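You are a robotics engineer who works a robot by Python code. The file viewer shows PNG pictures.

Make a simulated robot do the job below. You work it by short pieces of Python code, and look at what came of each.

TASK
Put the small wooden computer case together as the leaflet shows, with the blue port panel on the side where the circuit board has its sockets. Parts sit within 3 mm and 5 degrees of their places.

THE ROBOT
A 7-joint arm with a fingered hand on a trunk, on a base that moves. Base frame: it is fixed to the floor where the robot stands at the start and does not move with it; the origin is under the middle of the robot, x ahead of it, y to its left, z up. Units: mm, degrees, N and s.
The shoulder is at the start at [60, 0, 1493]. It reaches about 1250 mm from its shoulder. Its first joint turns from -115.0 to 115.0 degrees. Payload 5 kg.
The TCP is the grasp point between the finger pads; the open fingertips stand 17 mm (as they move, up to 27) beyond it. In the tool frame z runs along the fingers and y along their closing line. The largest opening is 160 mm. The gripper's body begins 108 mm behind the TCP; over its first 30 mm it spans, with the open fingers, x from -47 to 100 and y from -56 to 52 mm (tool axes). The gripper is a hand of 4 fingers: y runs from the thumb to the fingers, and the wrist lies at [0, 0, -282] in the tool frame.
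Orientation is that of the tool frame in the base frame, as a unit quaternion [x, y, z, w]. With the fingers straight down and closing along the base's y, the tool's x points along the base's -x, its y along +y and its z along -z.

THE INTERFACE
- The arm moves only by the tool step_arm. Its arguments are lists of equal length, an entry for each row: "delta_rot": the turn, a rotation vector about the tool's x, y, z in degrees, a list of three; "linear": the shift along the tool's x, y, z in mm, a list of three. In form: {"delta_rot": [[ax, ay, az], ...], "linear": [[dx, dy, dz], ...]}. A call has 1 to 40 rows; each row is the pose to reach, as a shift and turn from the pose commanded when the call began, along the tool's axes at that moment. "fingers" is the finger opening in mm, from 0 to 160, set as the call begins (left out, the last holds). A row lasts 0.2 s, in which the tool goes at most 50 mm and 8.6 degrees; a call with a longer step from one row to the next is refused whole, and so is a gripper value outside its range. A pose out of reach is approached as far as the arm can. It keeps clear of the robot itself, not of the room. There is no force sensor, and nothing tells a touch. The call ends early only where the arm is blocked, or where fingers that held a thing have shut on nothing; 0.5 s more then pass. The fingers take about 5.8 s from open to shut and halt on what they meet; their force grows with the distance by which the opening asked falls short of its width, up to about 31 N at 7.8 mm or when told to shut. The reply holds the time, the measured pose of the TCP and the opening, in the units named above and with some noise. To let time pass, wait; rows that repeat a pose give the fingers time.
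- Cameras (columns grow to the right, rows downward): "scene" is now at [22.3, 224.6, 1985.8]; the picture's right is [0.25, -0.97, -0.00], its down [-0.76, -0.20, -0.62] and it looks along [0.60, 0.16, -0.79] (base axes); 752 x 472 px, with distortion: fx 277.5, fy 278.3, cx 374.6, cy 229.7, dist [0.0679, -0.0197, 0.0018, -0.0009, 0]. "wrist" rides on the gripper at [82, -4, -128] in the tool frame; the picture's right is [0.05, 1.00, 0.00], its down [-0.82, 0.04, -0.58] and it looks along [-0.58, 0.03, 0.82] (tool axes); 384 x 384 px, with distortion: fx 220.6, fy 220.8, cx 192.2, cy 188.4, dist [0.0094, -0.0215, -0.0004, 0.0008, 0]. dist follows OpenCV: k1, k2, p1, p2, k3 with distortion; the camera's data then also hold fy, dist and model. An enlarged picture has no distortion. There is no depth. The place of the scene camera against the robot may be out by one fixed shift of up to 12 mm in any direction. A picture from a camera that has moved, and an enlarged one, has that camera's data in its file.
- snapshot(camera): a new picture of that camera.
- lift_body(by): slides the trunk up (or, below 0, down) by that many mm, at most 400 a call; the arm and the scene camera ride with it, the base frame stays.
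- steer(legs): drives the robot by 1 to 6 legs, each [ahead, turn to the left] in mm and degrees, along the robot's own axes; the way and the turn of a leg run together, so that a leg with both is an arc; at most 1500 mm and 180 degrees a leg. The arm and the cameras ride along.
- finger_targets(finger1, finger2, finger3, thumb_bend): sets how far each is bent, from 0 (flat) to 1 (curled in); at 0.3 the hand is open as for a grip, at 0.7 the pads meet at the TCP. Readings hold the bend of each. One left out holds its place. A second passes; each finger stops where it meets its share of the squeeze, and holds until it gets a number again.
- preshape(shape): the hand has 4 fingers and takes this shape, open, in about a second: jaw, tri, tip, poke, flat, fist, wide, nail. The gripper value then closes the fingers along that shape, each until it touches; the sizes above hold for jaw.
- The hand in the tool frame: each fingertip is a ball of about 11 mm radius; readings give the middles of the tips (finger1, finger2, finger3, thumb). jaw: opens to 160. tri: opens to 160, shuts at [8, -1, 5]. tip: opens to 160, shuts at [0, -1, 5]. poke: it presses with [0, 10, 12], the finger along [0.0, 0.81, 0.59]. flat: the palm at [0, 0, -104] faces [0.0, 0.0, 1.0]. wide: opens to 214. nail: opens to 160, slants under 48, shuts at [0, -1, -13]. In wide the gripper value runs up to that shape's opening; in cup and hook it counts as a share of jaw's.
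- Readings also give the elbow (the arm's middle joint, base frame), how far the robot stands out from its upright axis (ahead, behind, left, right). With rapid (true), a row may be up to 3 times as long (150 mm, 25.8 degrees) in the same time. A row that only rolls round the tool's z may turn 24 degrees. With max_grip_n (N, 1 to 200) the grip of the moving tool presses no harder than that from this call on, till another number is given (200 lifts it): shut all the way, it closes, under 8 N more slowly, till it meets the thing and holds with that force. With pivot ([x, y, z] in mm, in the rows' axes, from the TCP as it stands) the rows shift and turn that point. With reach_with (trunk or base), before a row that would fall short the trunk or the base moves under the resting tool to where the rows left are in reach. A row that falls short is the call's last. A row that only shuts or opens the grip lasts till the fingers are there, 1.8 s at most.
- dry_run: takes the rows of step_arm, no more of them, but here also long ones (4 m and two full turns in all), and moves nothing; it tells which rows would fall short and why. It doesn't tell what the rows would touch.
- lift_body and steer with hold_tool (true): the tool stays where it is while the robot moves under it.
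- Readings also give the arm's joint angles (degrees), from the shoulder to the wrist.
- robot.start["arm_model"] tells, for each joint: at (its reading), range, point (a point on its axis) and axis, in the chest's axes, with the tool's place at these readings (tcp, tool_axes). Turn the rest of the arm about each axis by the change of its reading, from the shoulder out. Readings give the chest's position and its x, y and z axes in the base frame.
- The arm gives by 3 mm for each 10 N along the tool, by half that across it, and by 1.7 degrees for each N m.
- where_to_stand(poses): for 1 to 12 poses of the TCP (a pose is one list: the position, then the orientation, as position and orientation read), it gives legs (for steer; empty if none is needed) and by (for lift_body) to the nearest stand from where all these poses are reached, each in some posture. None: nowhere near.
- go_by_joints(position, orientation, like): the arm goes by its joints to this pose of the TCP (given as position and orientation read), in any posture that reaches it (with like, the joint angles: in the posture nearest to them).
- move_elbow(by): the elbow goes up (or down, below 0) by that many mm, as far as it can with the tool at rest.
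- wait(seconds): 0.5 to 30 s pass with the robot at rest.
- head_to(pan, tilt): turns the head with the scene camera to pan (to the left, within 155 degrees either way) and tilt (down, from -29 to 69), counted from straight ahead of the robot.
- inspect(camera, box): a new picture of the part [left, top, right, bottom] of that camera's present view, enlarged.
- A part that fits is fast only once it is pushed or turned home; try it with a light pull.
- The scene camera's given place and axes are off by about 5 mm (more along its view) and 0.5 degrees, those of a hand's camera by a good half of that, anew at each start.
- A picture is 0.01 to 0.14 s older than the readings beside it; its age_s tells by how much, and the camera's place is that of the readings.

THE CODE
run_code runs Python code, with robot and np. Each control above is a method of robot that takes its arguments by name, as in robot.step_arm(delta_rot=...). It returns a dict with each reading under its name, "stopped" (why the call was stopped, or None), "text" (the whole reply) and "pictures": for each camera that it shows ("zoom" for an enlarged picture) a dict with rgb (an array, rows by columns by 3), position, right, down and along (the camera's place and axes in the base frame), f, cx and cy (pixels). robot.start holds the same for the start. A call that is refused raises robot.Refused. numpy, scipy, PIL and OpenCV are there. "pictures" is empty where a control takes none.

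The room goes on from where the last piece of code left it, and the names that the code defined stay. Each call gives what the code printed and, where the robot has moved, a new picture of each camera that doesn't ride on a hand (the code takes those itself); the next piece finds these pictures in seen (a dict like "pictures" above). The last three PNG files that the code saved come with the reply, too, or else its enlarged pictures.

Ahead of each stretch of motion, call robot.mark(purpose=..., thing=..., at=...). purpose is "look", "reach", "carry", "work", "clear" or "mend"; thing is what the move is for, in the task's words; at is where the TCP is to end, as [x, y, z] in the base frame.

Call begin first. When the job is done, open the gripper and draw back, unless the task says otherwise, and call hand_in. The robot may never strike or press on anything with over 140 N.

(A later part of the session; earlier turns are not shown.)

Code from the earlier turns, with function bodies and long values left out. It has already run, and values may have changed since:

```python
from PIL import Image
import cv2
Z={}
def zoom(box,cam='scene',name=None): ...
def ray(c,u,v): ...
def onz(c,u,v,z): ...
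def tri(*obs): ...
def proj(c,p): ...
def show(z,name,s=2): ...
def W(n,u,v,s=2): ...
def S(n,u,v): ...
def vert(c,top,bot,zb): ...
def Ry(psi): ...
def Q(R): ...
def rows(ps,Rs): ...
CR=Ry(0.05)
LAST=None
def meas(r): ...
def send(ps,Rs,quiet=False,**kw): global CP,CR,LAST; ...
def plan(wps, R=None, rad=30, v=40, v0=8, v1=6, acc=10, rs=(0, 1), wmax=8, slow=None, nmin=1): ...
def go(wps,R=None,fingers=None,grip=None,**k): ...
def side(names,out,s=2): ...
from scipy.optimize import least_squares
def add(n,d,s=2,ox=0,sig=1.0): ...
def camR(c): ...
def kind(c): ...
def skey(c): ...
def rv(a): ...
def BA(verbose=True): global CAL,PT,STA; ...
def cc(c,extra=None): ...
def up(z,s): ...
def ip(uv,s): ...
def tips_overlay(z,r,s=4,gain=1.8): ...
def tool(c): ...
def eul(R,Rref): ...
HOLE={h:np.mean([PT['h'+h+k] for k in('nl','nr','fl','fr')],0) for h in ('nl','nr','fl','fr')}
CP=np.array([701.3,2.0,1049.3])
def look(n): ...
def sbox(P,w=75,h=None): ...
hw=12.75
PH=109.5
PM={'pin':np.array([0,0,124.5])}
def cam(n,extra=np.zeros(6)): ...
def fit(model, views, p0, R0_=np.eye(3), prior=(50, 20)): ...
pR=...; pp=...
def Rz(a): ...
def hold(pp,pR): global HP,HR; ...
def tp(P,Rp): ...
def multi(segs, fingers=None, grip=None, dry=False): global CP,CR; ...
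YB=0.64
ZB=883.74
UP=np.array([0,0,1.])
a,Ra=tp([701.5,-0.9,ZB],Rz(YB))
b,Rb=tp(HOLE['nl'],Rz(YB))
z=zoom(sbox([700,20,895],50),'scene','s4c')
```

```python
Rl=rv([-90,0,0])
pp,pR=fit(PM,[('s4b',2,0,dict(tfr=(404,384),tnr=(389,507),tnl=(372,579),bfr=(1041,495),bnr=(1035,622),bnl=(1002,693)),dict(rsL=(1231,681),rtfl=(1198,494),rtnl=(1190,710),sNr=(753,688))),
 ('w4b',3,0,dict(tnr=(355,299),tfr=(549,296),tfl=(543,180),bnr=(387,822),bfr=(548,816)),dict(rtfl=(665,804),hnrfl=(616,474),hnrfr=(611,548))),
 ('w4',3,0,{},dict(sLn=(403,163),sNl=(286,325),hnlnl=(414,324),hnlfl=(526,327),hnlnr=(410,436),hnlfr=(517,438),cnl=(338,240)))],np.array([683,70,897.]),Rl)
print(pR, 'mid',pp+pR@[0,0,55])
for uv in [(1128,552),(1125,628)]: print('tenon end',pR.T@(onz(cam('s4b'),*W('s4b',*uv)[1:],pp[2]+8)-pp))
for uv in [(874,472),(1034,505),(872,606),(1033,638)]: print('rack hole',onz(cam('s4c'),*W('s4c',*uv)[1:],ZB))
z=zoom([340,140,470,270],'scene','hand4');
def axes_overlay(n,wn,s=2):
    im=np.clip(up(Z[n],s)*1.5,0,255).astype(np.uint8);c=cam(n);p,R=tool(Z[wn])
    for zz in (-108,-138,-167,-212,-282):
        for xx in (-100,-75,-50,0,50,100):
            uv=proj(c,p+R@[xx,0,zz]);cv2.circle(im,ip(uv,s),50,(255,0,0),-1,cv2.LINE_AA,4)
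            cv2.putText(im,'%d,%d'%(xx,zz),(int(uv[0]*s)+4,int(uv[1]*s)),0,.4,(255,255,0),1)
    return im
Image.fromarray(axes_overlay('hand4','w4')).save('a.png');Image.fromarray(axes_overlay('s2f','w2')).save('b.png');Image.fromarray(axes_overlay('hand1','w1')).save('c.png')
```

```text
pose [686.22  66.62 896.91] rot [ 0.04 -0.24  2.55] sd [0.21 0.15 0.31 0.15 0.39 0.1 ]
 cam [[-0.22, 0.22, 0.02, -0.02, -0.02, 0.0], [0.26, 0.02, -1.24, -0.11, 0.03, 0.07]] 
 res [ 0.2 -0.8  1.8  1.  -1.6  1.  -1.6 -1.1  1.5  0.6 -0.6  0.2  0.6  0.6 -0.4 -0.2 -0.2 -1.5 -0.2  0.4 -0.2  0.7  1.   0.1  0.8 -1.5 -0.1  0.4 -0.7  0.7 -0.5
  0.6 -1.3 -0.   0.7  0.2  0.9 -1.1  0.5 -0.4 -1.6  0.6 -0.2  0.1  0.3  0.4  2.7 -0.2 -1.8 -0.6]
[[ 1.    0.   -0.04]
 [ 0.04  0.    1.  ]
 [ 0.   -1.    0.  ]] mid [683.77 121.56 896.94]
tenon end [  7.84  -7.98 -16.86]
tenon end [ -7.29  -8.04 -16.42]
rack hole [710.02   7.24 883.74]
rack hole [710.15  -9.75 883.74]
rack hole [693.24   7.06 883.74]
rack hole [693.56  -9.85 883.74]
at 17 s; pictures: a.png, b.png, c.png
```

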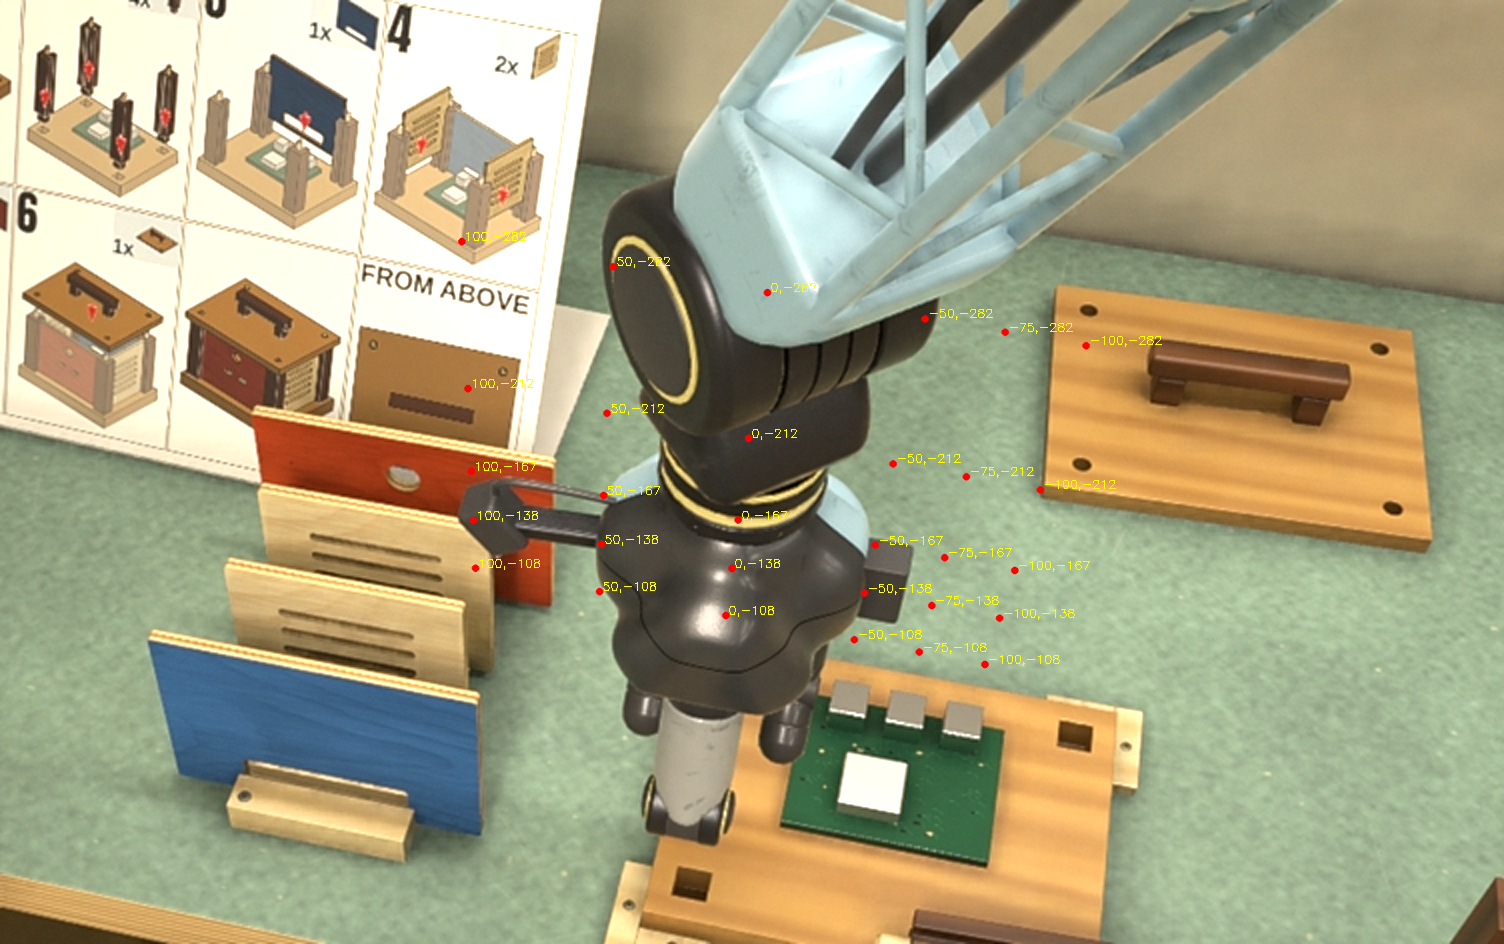

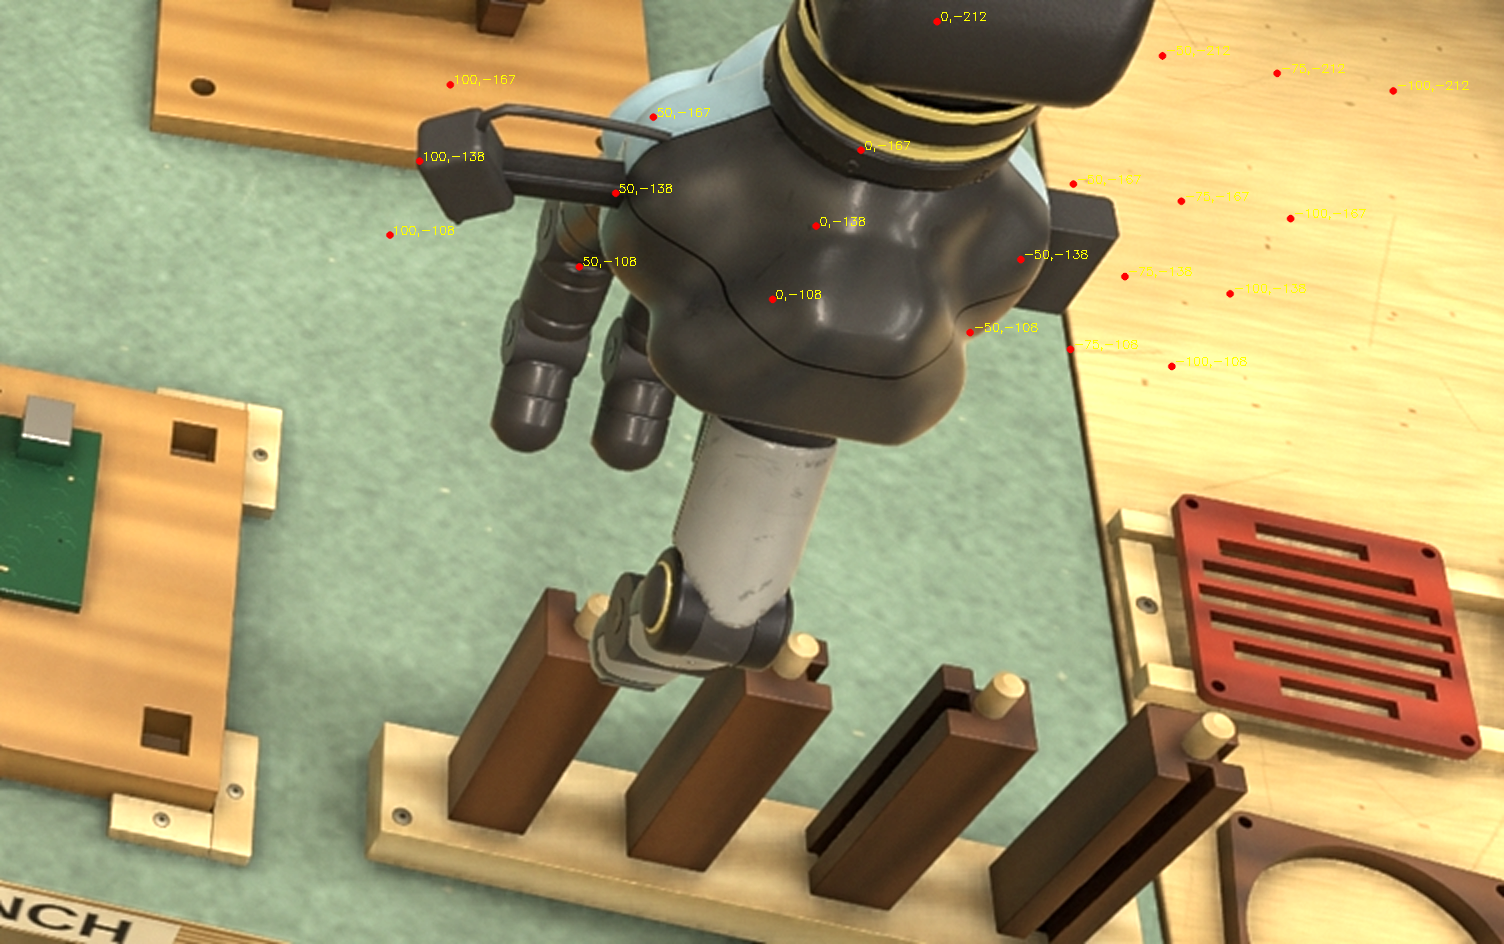

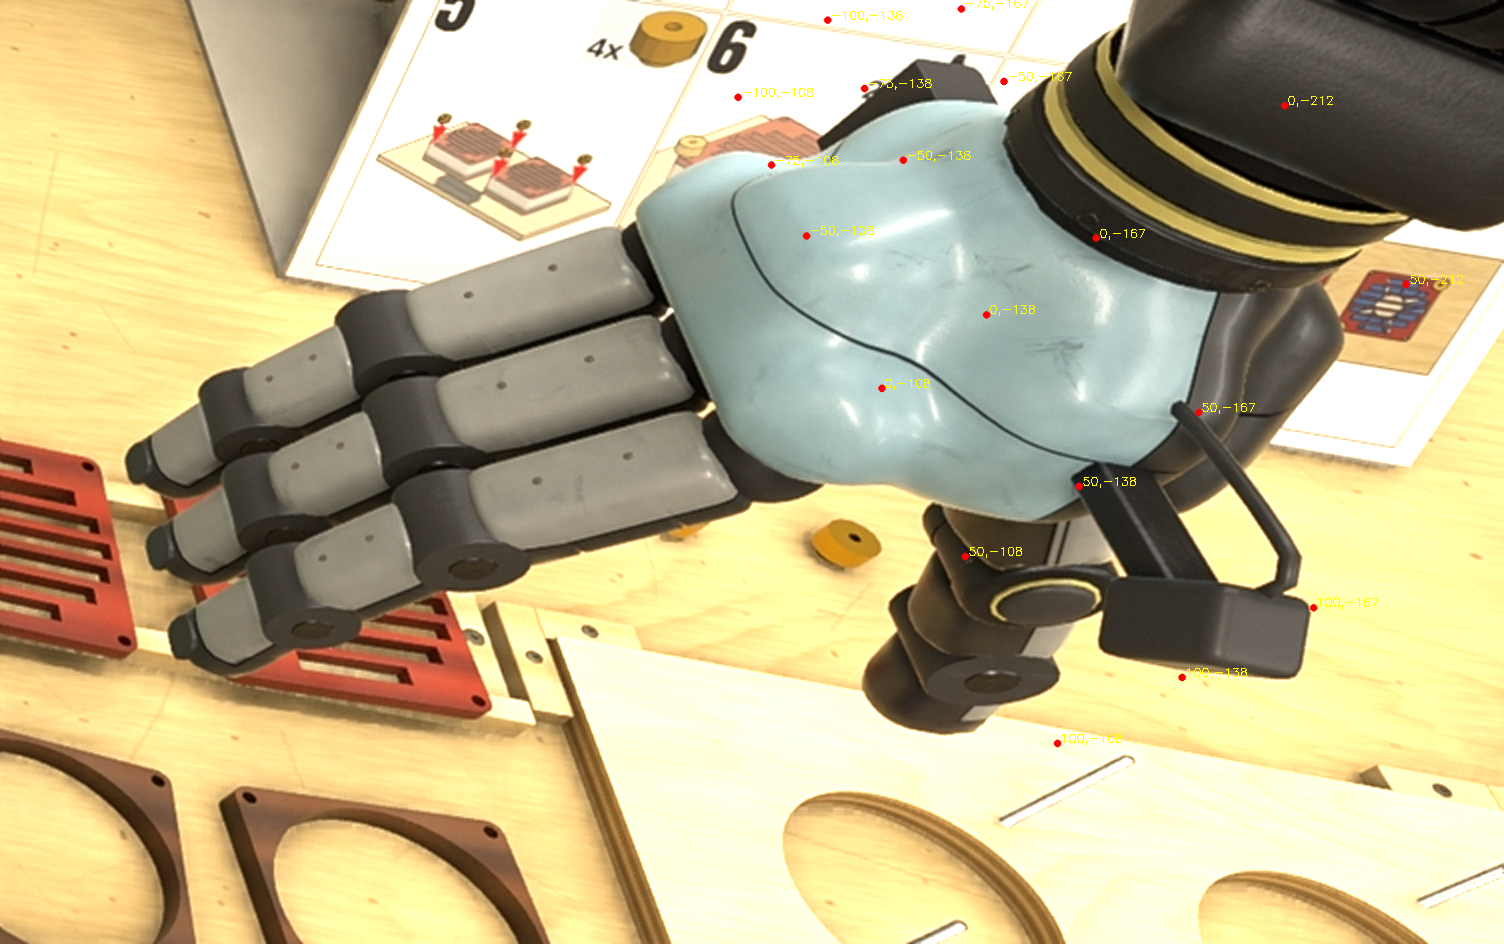

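```python
CP=CP+[0.1,0.6,-1.1]
g=pp+pR@[0,0,73]+[1.0,0,0];g[2]=903.5;Rg=Ry(-90+2.55)
Rh=Rz(YB)@np.array([[0,0,1],[0,-1,0],[1,0,0.]]).T
e=HOLE['fl']+[-5,0,73]
segs=[([g+[0,0,55],g],Rg,dict(rad=40,v1=4,rs=(0,.6)))]
ps,Rs=multi(segs+[([g+110*UP,e+70*UP,e],Rh,dict(rad=[60,30],rs=(.12,.8)))],dry=True)
robot.mark(purpose='mend',thing='fallen corner post',at=g.tolist())
r=multi(segs,fingers=44)
show(look('w5'),'a',3)
z=zoom(sbox(g,80),'scene','s5');show(z,'b')
```

```text
29 would fall short: row 17, 18, 19, 20, 21, 22, 23, 24, 25, 26, 27, 28, 29 (row 17: joint 4 at its end (1 is at the shoulder); short by 8.0 mm and 6.0 degrees; another posture of the arm reaches the last pose; with reach_with the robot looks for a place from which the rows are in reach)
fingertips at the last pose, as now bent (base frame): [[831.0, 261.0, 988.0], [830.0, 260.0, 958.0], [831.0, 261.0, 928.0], [828.0, 300.0, 958.0]]
n 8 stopped None t 18.5 pos [682.9 139.1 905.2] err [-1.07 -0.45  1.7 ] roterr [-0.08 -0.24 -0.28] w 42.9
  tips [[29.3, 33.5, 7.5], [-0.3, 31.1, 5.9], [-30.3, 32.8, 7.0], [0.7, -35.3, 3.7]] 
  q [-11.0, 32.1, 6.9, 130.9, -12.4, 17.4, 26.3] chest [164.6, 1.0, 1213.5]
tool by cam [682.22 140.23 903.69] err [-1.75  0.69  0.19] [ 0.09 -0.16 -0.13]
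at 19 s; pictures: scene, a.png, b.png
```

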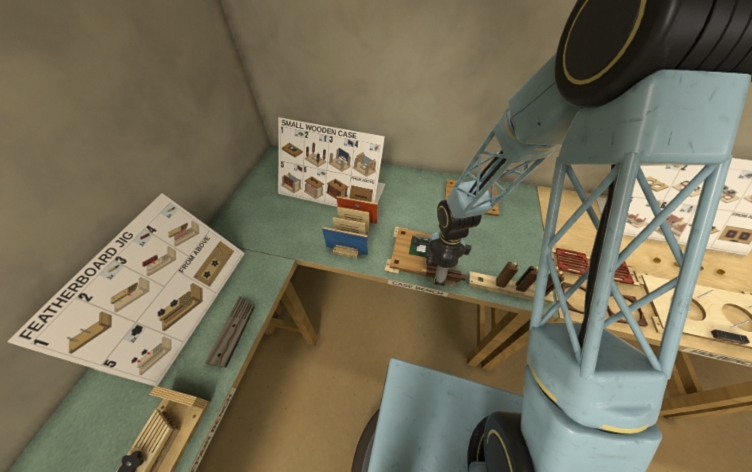

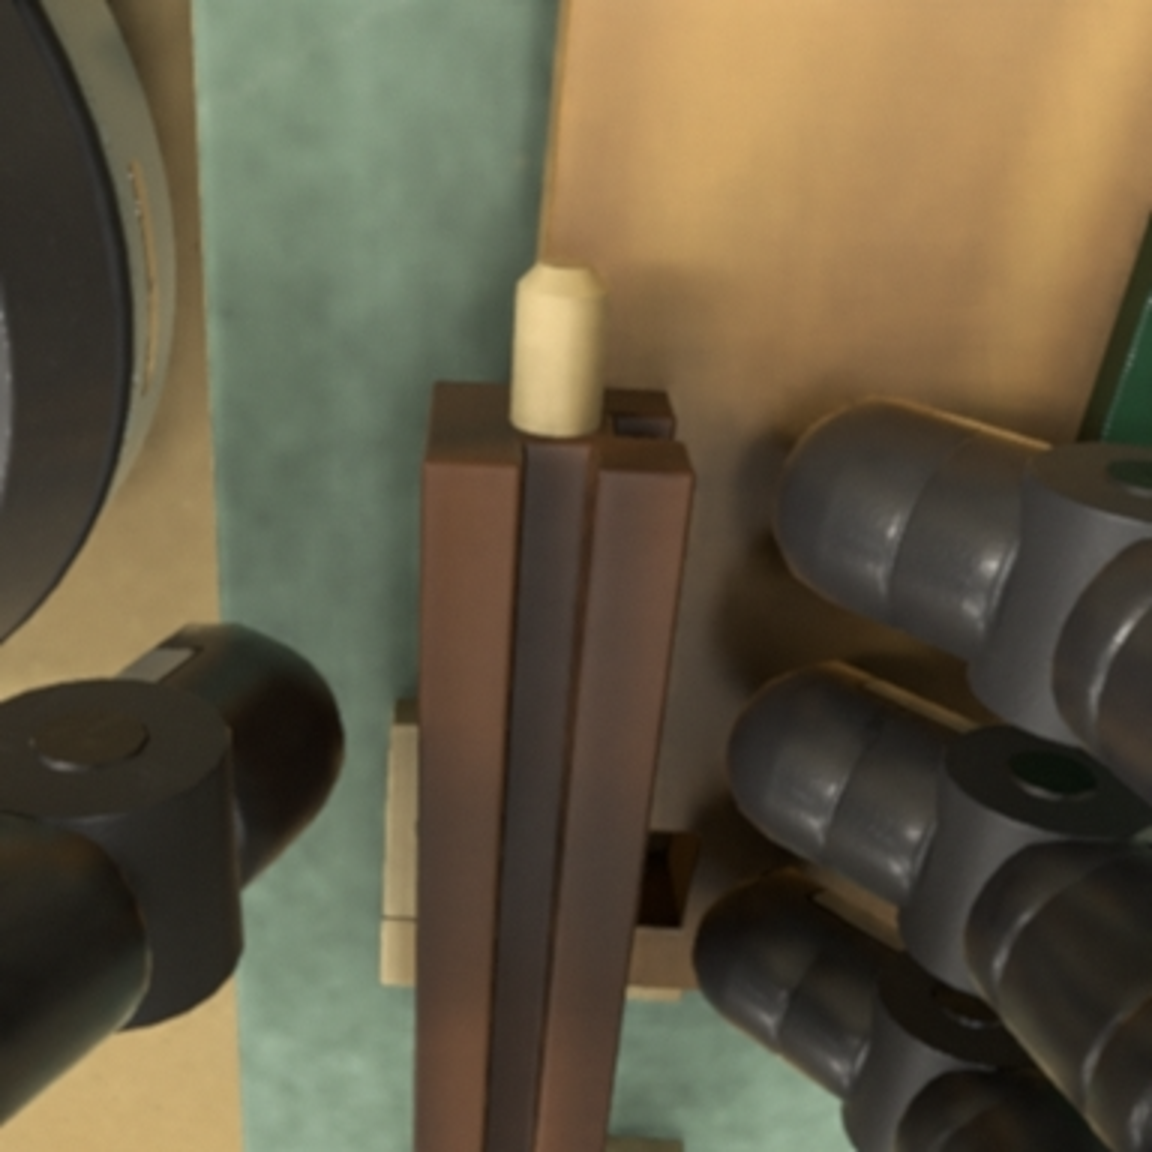

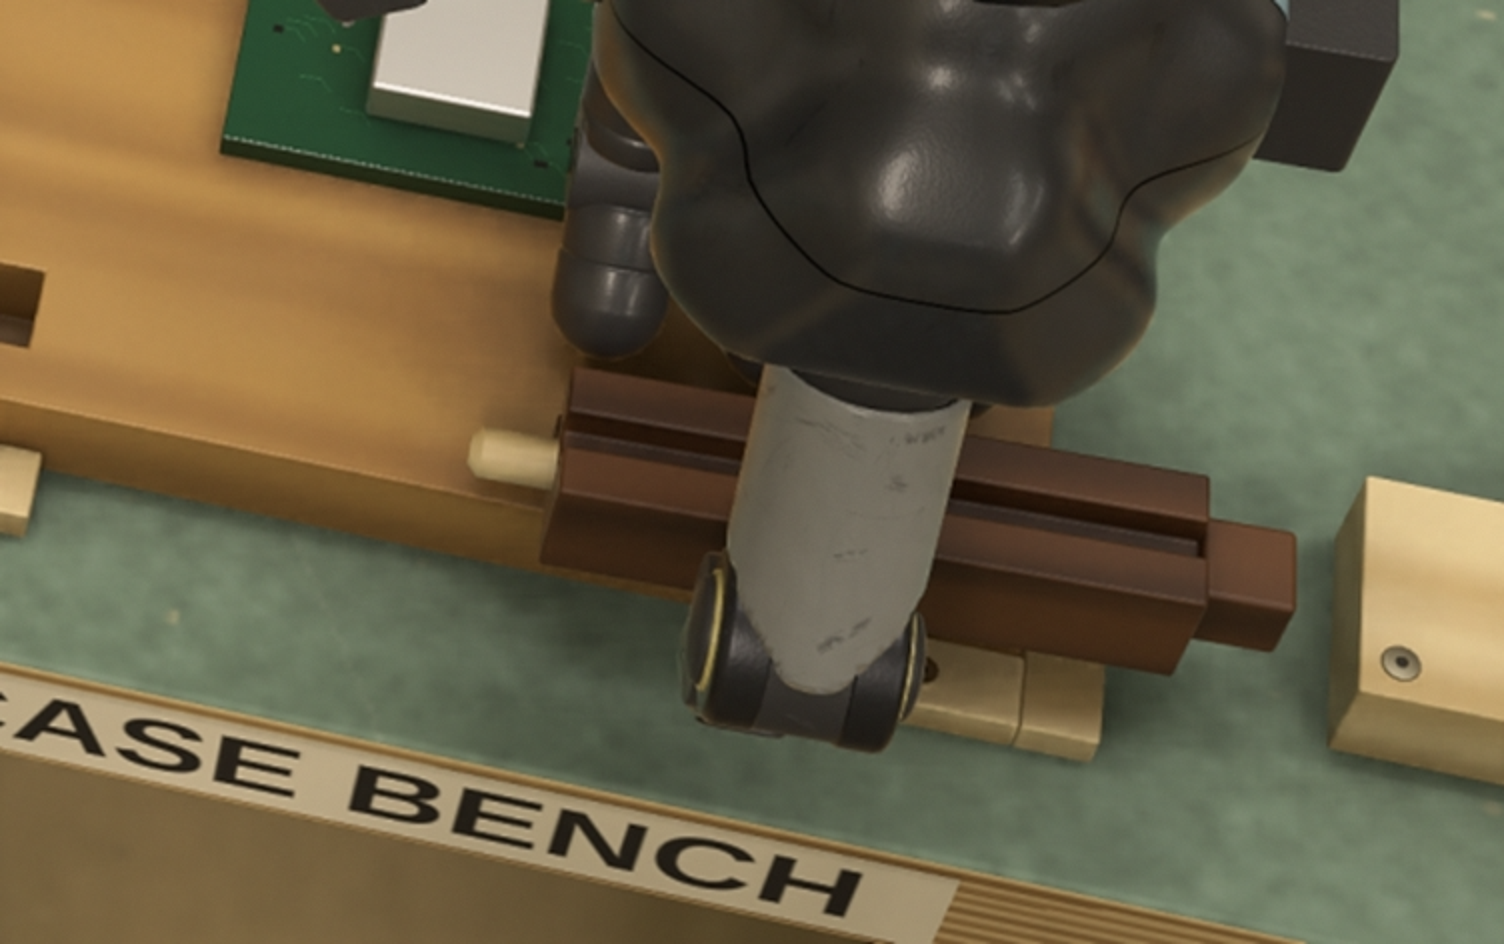

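```python
TC=np.array([82.4,-3.8,-127.0])
for k in PM: PT['L'+k]=pp+pR@PM[k]
_=fit(PM,[('w5',3,0,{},dict(Ltnr=(424,461),Ltfr=(695,473),Ltnl=(434,381),Ltfl=(668,391),hnrfl=(701,831),hnrfr=(683,927))),('s5',2,0,{},dict(rsL=(1401,663),Ltfr=(573,366),Ltnl=(540,561)))],pp)
print('f1 tip',tri((cam('w5'),*W('w5',878,512,3)[1:]),(cam('s5'),*W('s5',609,300)[1:])))
print('f1 tip before',tri((cam('w2f'),*W('w2f',922,335,3)[1:]),(cam('s2f'),*W('s2f',529,418)[1:])),tool(Z['w2'])[0])
Image.fromarray(tips_overlay(Z['w5'],LAST,3)).save('a.png')
for wps,rad,rs in [([g+60*UP,e+[20,-20,90],e+[0,0,60],e],[40,30,30],(.2,.88)),([g+70*UP,e+[0,0,90],e],[50,40],(.25,.85)),([g+70*UP,e+[0,0,110],e],[50,40],(.35,.85))]:
    ps,Rs=multi([(wps,Rh,dict(rad=rad,rs=rs))],dry=True)
    print([int(np.linalg.norm(p-282*R[:,2]-[224,0,1213])) for p,R in zip(ps,Rs)])
    print([int((p+R@[-90,0,6])[2]) for p,R in zip(ps,Rs)])
```

```text
pose [686.22  66.62 896.91] rot [0. 0. 0.] sd [50. 50. 50. 20. 20. 20.]
 cam [[-0.29, 0.16, 0.0, -0.01, -0.02, 0.01], [0.36, 0.67, -0.41, -0.18, 0.01, 0.12]] 
 res [ 0.  -0.1  0.5  0.1  0.7 -1.   0.2 -0.4 -1.9  1.6  0.1  1.7  0.1  0.5  0.1 -1.  -0.9  0.9]
f1 tip (array([714.81, 171.47, 900.65]), [0.74, 0.74])
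f1 tip before (array([ 738.7 ,   33.01, 1044.46]), [0.12, 0.12]) [ 701.43    2.29 1050.2 ]
21 every row is in reach
fingertips at the last pose, as now bent (base frame): [[831.0, 246.0, 988.0], [830.0, 247.0, 958.0], [831.0, 246.0, 928.0], [828.0, 314.0, 958.0]]
[480, 482, 496, 494, 482, 467, 451, 434, 418, 404, 393, 386, 383, 386, 396, 413, 431, 454, 477, 487, 493]
[910, 932, 959, 967, 966, 965, 962, 960, 957, 955, 953, 951, 951, 951, 952, 952, 941, 923, 897, 877, 866]
22 every row is in reach
fingertips at the last pose, as now bent (base frame): [[831.0, 246.0, 988.0], [830.0, 247.0, 958.0], [831.0, 246.0, 928.0], [828.0, 314.0, 958.0]]
[480, 481, 492, 503, 490, 473, 455, 436, 417, 400, 385, 373, 366, 365, 370, 382, 401, 429, 460, 477, 487, 493]
[910, 932, 960, 975, 975, 973, 970, 966, 962, 958, 955, 952, 950, 948, 948, 948, 947, 940, 923, 897, 877, 866]
23 every row is in reach
fingertips at the last pose, as now bent (base frame): [[831.0, 246.0, 988.0], [830.0, 247.0, 958.0], [831.0, 246.0, 928.0], [828.0, 314.0, 958.0]]
[480, 481, 493, 520, 539, 525, 507, 487, 466, 445, 426, 409, 395, 386, 382, 385, 397, 414, 436, 463, 477, 487, 493]
[910, 933, 963, 986, 996, 997, 995, 992, 988, 985, 982, 978, 976, 974, 973, 971, 967, 956, 942, 924, 898, 877, 866]
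at 19 s; pictures: scene, a.png
```

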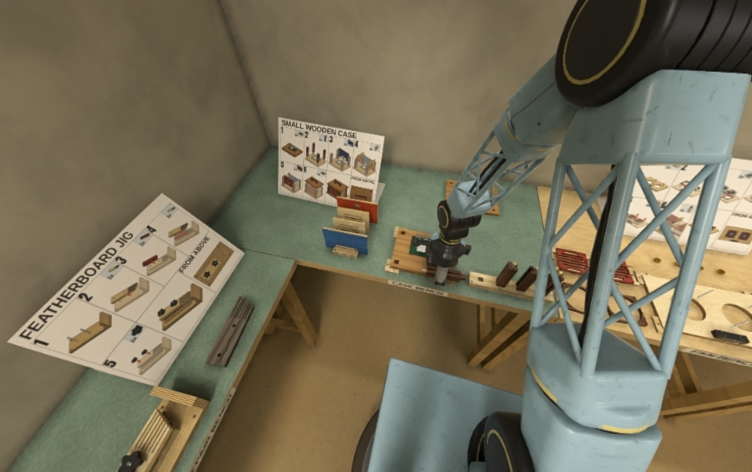

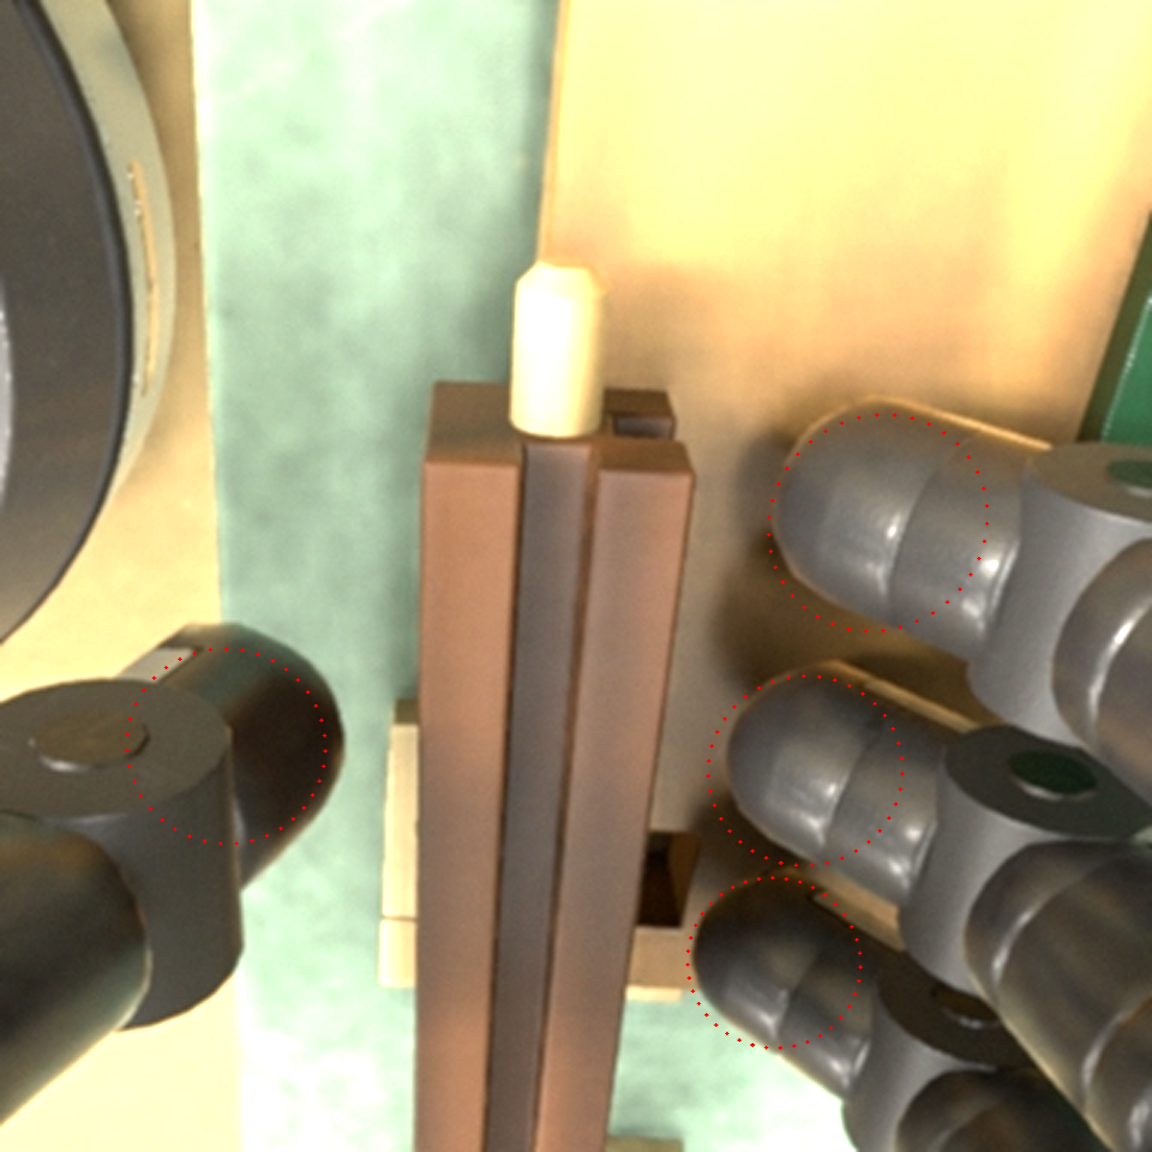

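```python
r=send([CP+[0.9,-0.5,-2.6]],[CR],fingers=0,max_grip_n=24)
r=send([CP],[CR],fingers=0)
show(look('w6'),'a',3)
r=go([CP+25*UP],v=12,v0=6,v1=8)
show(look('w7'),'b',3)
z=zoom(sbox(CP-[0,20,0],80),'scene','s7');show(z,'c')
```

```text
n 1 stopped None t 19.2 pos [683.6 138.5 901.1] err [-1.27 -0.55  0.2 ] roterr [-0.08 -0.24 -0.28] w 30.1
  tips [[29.8, 24.6, 7.0], [0.2, 25.2, 5.4], [-30.3, 24.6, 7.2], [0.5, -28.8, 3.9]] 
  q [-11.0, 32.5, 6.8, 130.7, -12.4, 17.2, 26.3] chest [164.5, 1.0, 1213.5]
n 1 stopped None t 19.9 pos [683.6 138.6 901.1] err [-1.27 -0.45  0.2 ] roterr [-0.08 -0.24 -0.28] w 20.7
  tips [[30.5, 19.3, 6.4], [0.4, 20.5, 5.9], [-30.0, 18.9, 5.9], [0.5, -23.5, 4.0]] 
  q [-11.0, 32.5, 6.7, 130.7, -12.4, 17.1, 26.3] chest [164.5, 1.0, 1213.4]
tool by cam [685.41 138.2  902.25] err [ 0.54 -0.85  1.35] [ 0.08 -0.42 -0.2 ]
n 3 stopped None t 21.0 pos [685.1 138.5 926.9] err [ 0.23 -0.55  1.  ] roterr [-0.08  0.08 -0.44] w 20.4
  tips [[30.5, 19.3, 6.4], [-0.5, 18.6, 6.0], [-30.8, 18.9, 7.2], [0.5, -23.5, 4.0]] 
  q [-9.9, 29.7, 8.0, 130.6, -11.5, 20.4, 25.4] chest [164.6, 1.0, 1213.4]
tool by cam [684.87 138.79 927.48] err [-0.   -0.26  1.58] [-0.06 -0.02 -0.3 ]
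at 21 s; pictures: scene, a.png, b.png, c.png
```

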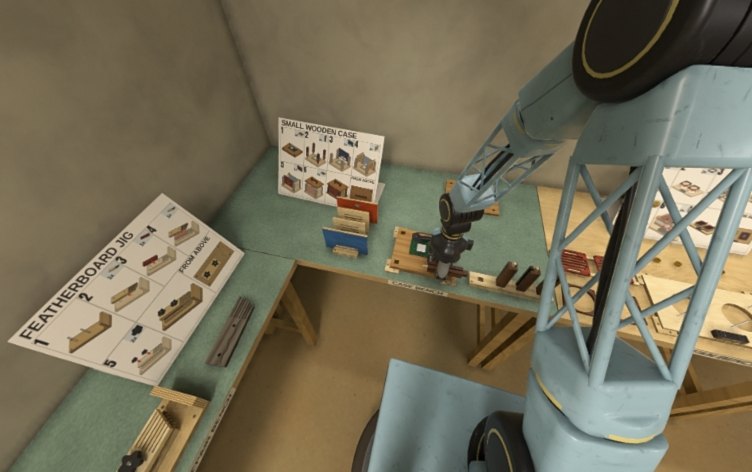

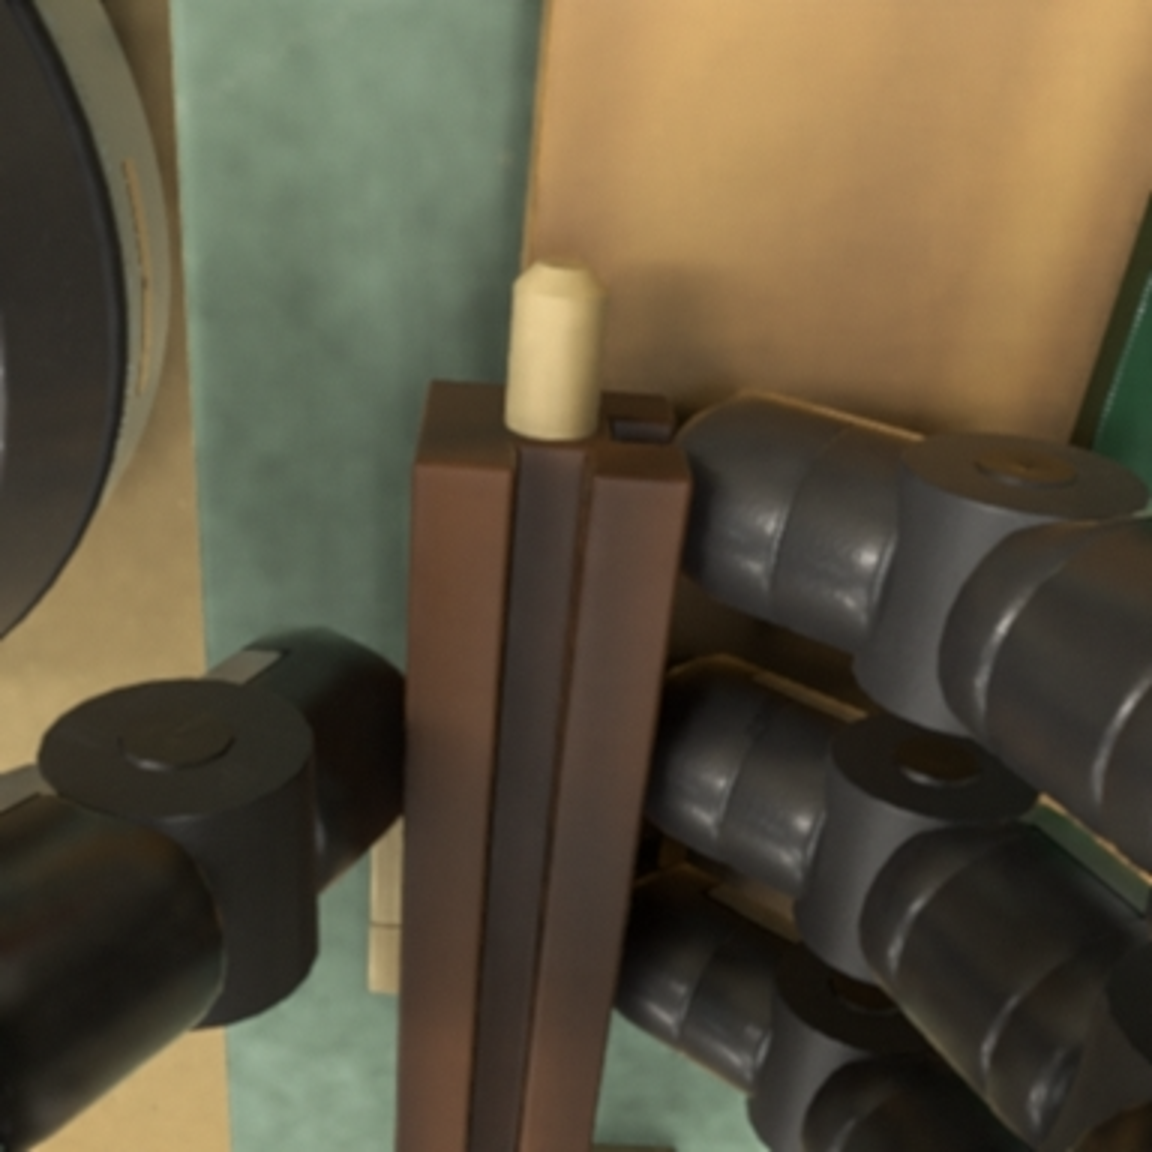

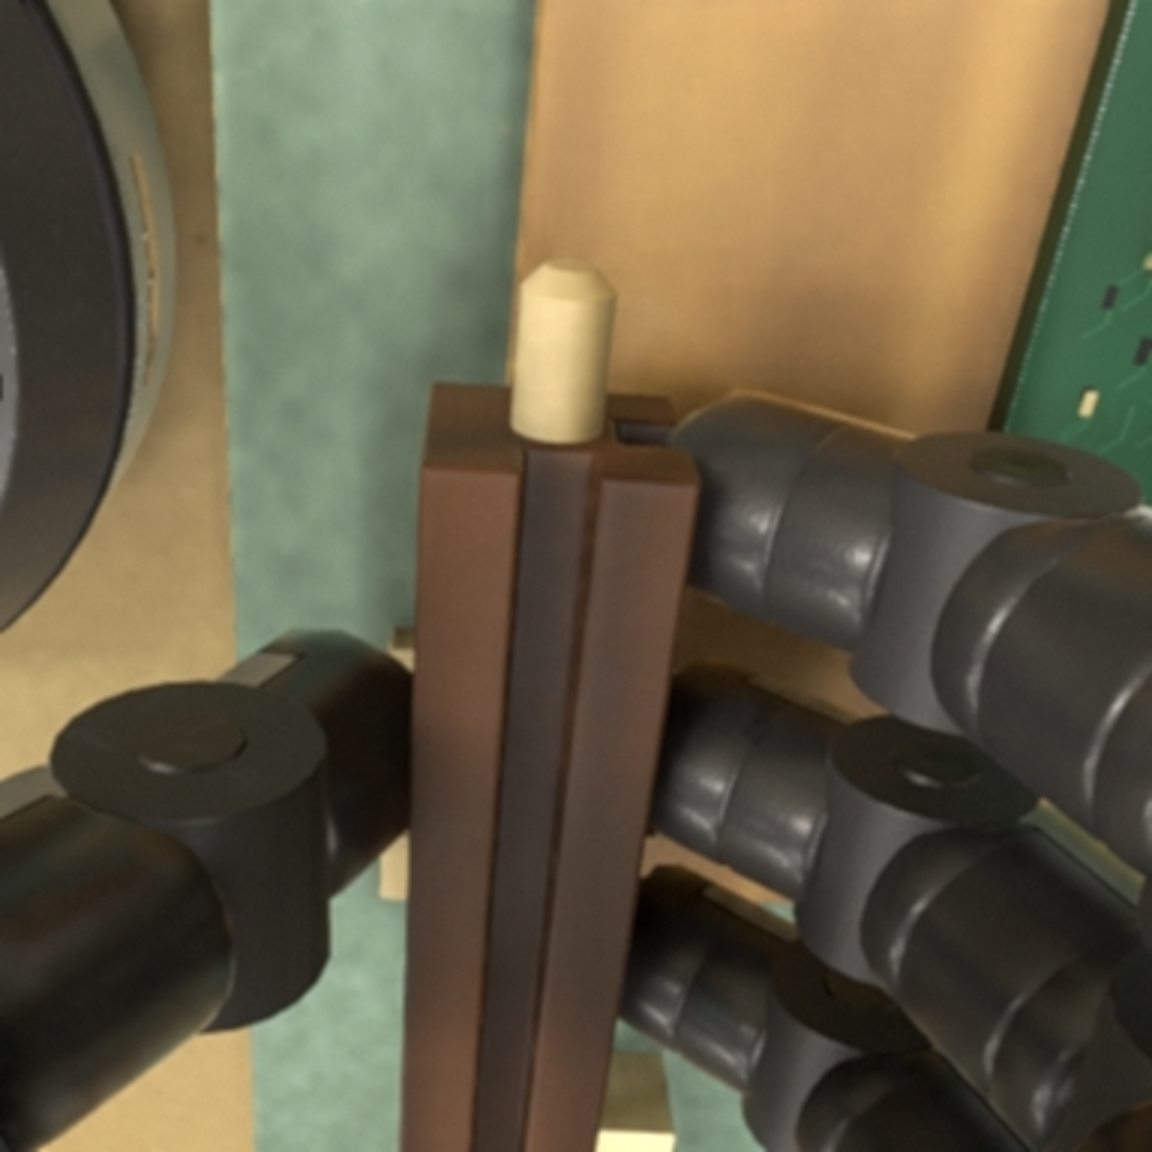

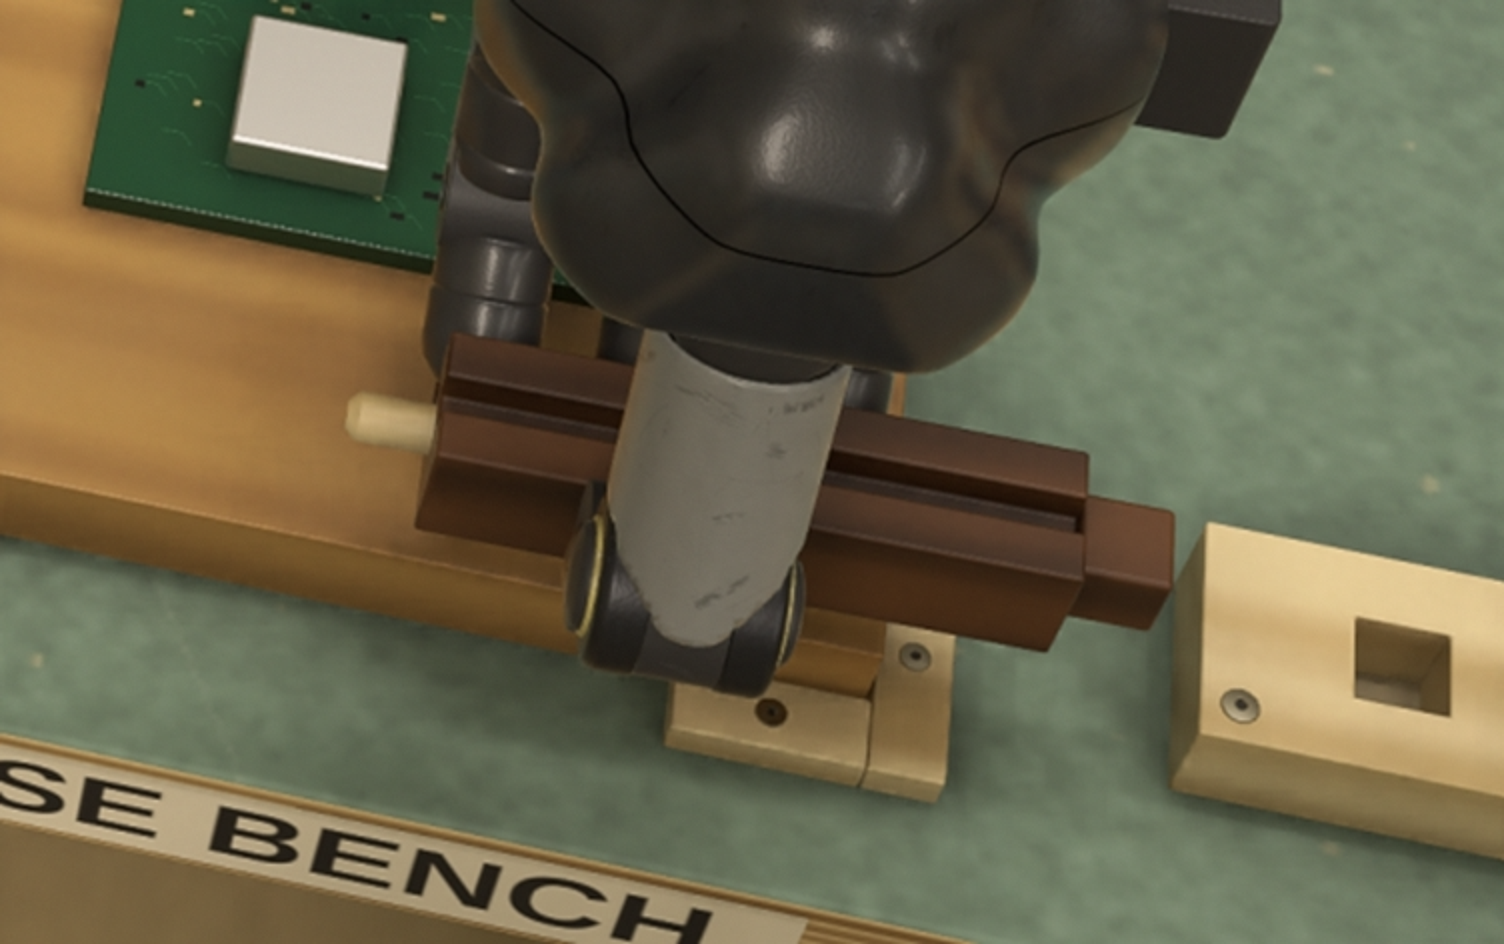

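```python
for a,sx in (('n',-1),('f',1)):
    for b_,sy in (('l',1),('r',-1)): PM['e'+a+b_]=np.array([sx*7.8,sy*7.8,-16.6])
pp,pR=fit(PM,[('s7',2,0,dict(tfr=(452,333),tnr=(437,456),tnl=(414,526),bfr=(1089,453),bnr=(1084,579),bnl=(1048,652),efr=(1175,513),enr=(1172,589),enl=(1149,630)),dict(rsL=(1240,705),rtfl=(1208,521),sRn=(914,656),sNr=(771,711))),
 ('w7',3,0,dict(tnr=(421,469),tfr=(699,486),tnl=(433,382),tfl=(670,397)),{})],pp+25*UP,Rl)
hold(pp,pR);print(eul(HR,Rh.T@Rz(YB-90)))
b,Rb=tp(HOLE['fl'],Rz(YB-90));print(b,eul(Rb,Rh))
segs=[([CP+40*UP,b+[15,-10,95],b+[0,0,55],b+25*UP],Rb,dict(rad=[35,30,20],rs=(.15,.9),v1=4,wmax=7))]
ps,Rs=multi(segs,dry=True)
print([int((p+R@[-90,0,6])[2]) for p,R in zip(ps,Rs)])
```

```text
pose [686.36  66.51 920.19] rot [ 0.68 -0.25  1.71] sd [0.4  0.16 0.63 0.22 0.33 0.15]
 cam [[-0.18, 0.23, 0.01, -0.02, -0.01, 0.01], [-0.11, -0.26, -0.02, 0.03, 0.0, 0.0]] 
 res [ 0.4 -1.2  0.5 -0.8  0.3  2.2 -2.  -0.3 -1.2  1.  -2.8  0.   0.9 -2.3  2.2 -0.4  0.9  2.1  0.2  0.2 -1.  -0.2  0.6 -0.1 -0.6  0.8 -0.2 -0.1 -0.7 -0.2  0.4
  0.1  0.5 -0. ]
held at [-72.53  -1.75   5.71]
[-0.26  0.67  0.84]
[823.32 279.73 956.34] [-0.85  0.67  0.26]
22 every row is in reach
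fingertips at the last pose, as now bent (base frame): [[831.0, 260.0, 1013.0], [830.0, 260.0, 983.0], [831.0, 259.0, 953.0], [828.0, 303.0, 982.0]]
[932, 953, 966, 967, 966, 964, 962, 960, 957, 955, 953, 952, 951, 950, 951, 952, 954, 953, 939, 918, 900, 891]
at 21 s; pictures: scene
```

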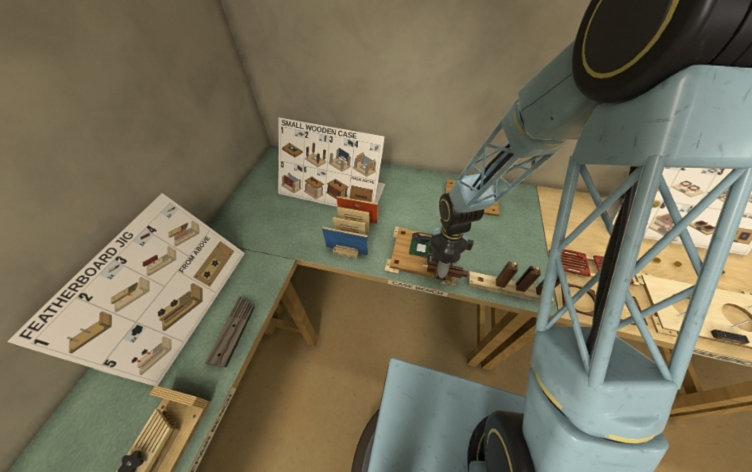

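```python
robot.mark(purpose='mend',thing='fallen corner post, to the far-left hole',at=b.tolist())
r=multi(segs)
z=zoom([100,80,310,290],'wrist','w8');show(z,'a',3);print(tool(z)[0]-CP,eul(tool(z)[1],CR))
z=zoom(sbox(HOLE['fl']+[-50,0,50],120),'scene','s8');show(z,'b')
```

```text
n 22 stopped None t 25.9 pos [823.3 278.1 982.3] err [-0.02 -1.63  0.96] roterr [ 0.04 -0.19 -0.25] w 20.4
  tips [[30.5, 19.3, 6.4], [-0.5, 18.6, 6.0], [-29.8, 17.9, 5.8], [0.5, -23.5, 4.0]] 
  q [-4.8, 68.2, 36.3, 131.0, 17.8, -113.9, 61.8] chest [164.4, 0.9, 1214.0]
[-0.24 -1.18  0.22] [-0.12 -0.22 -0.29]
at 26 s; pictures: scene, a.png, b.png
```

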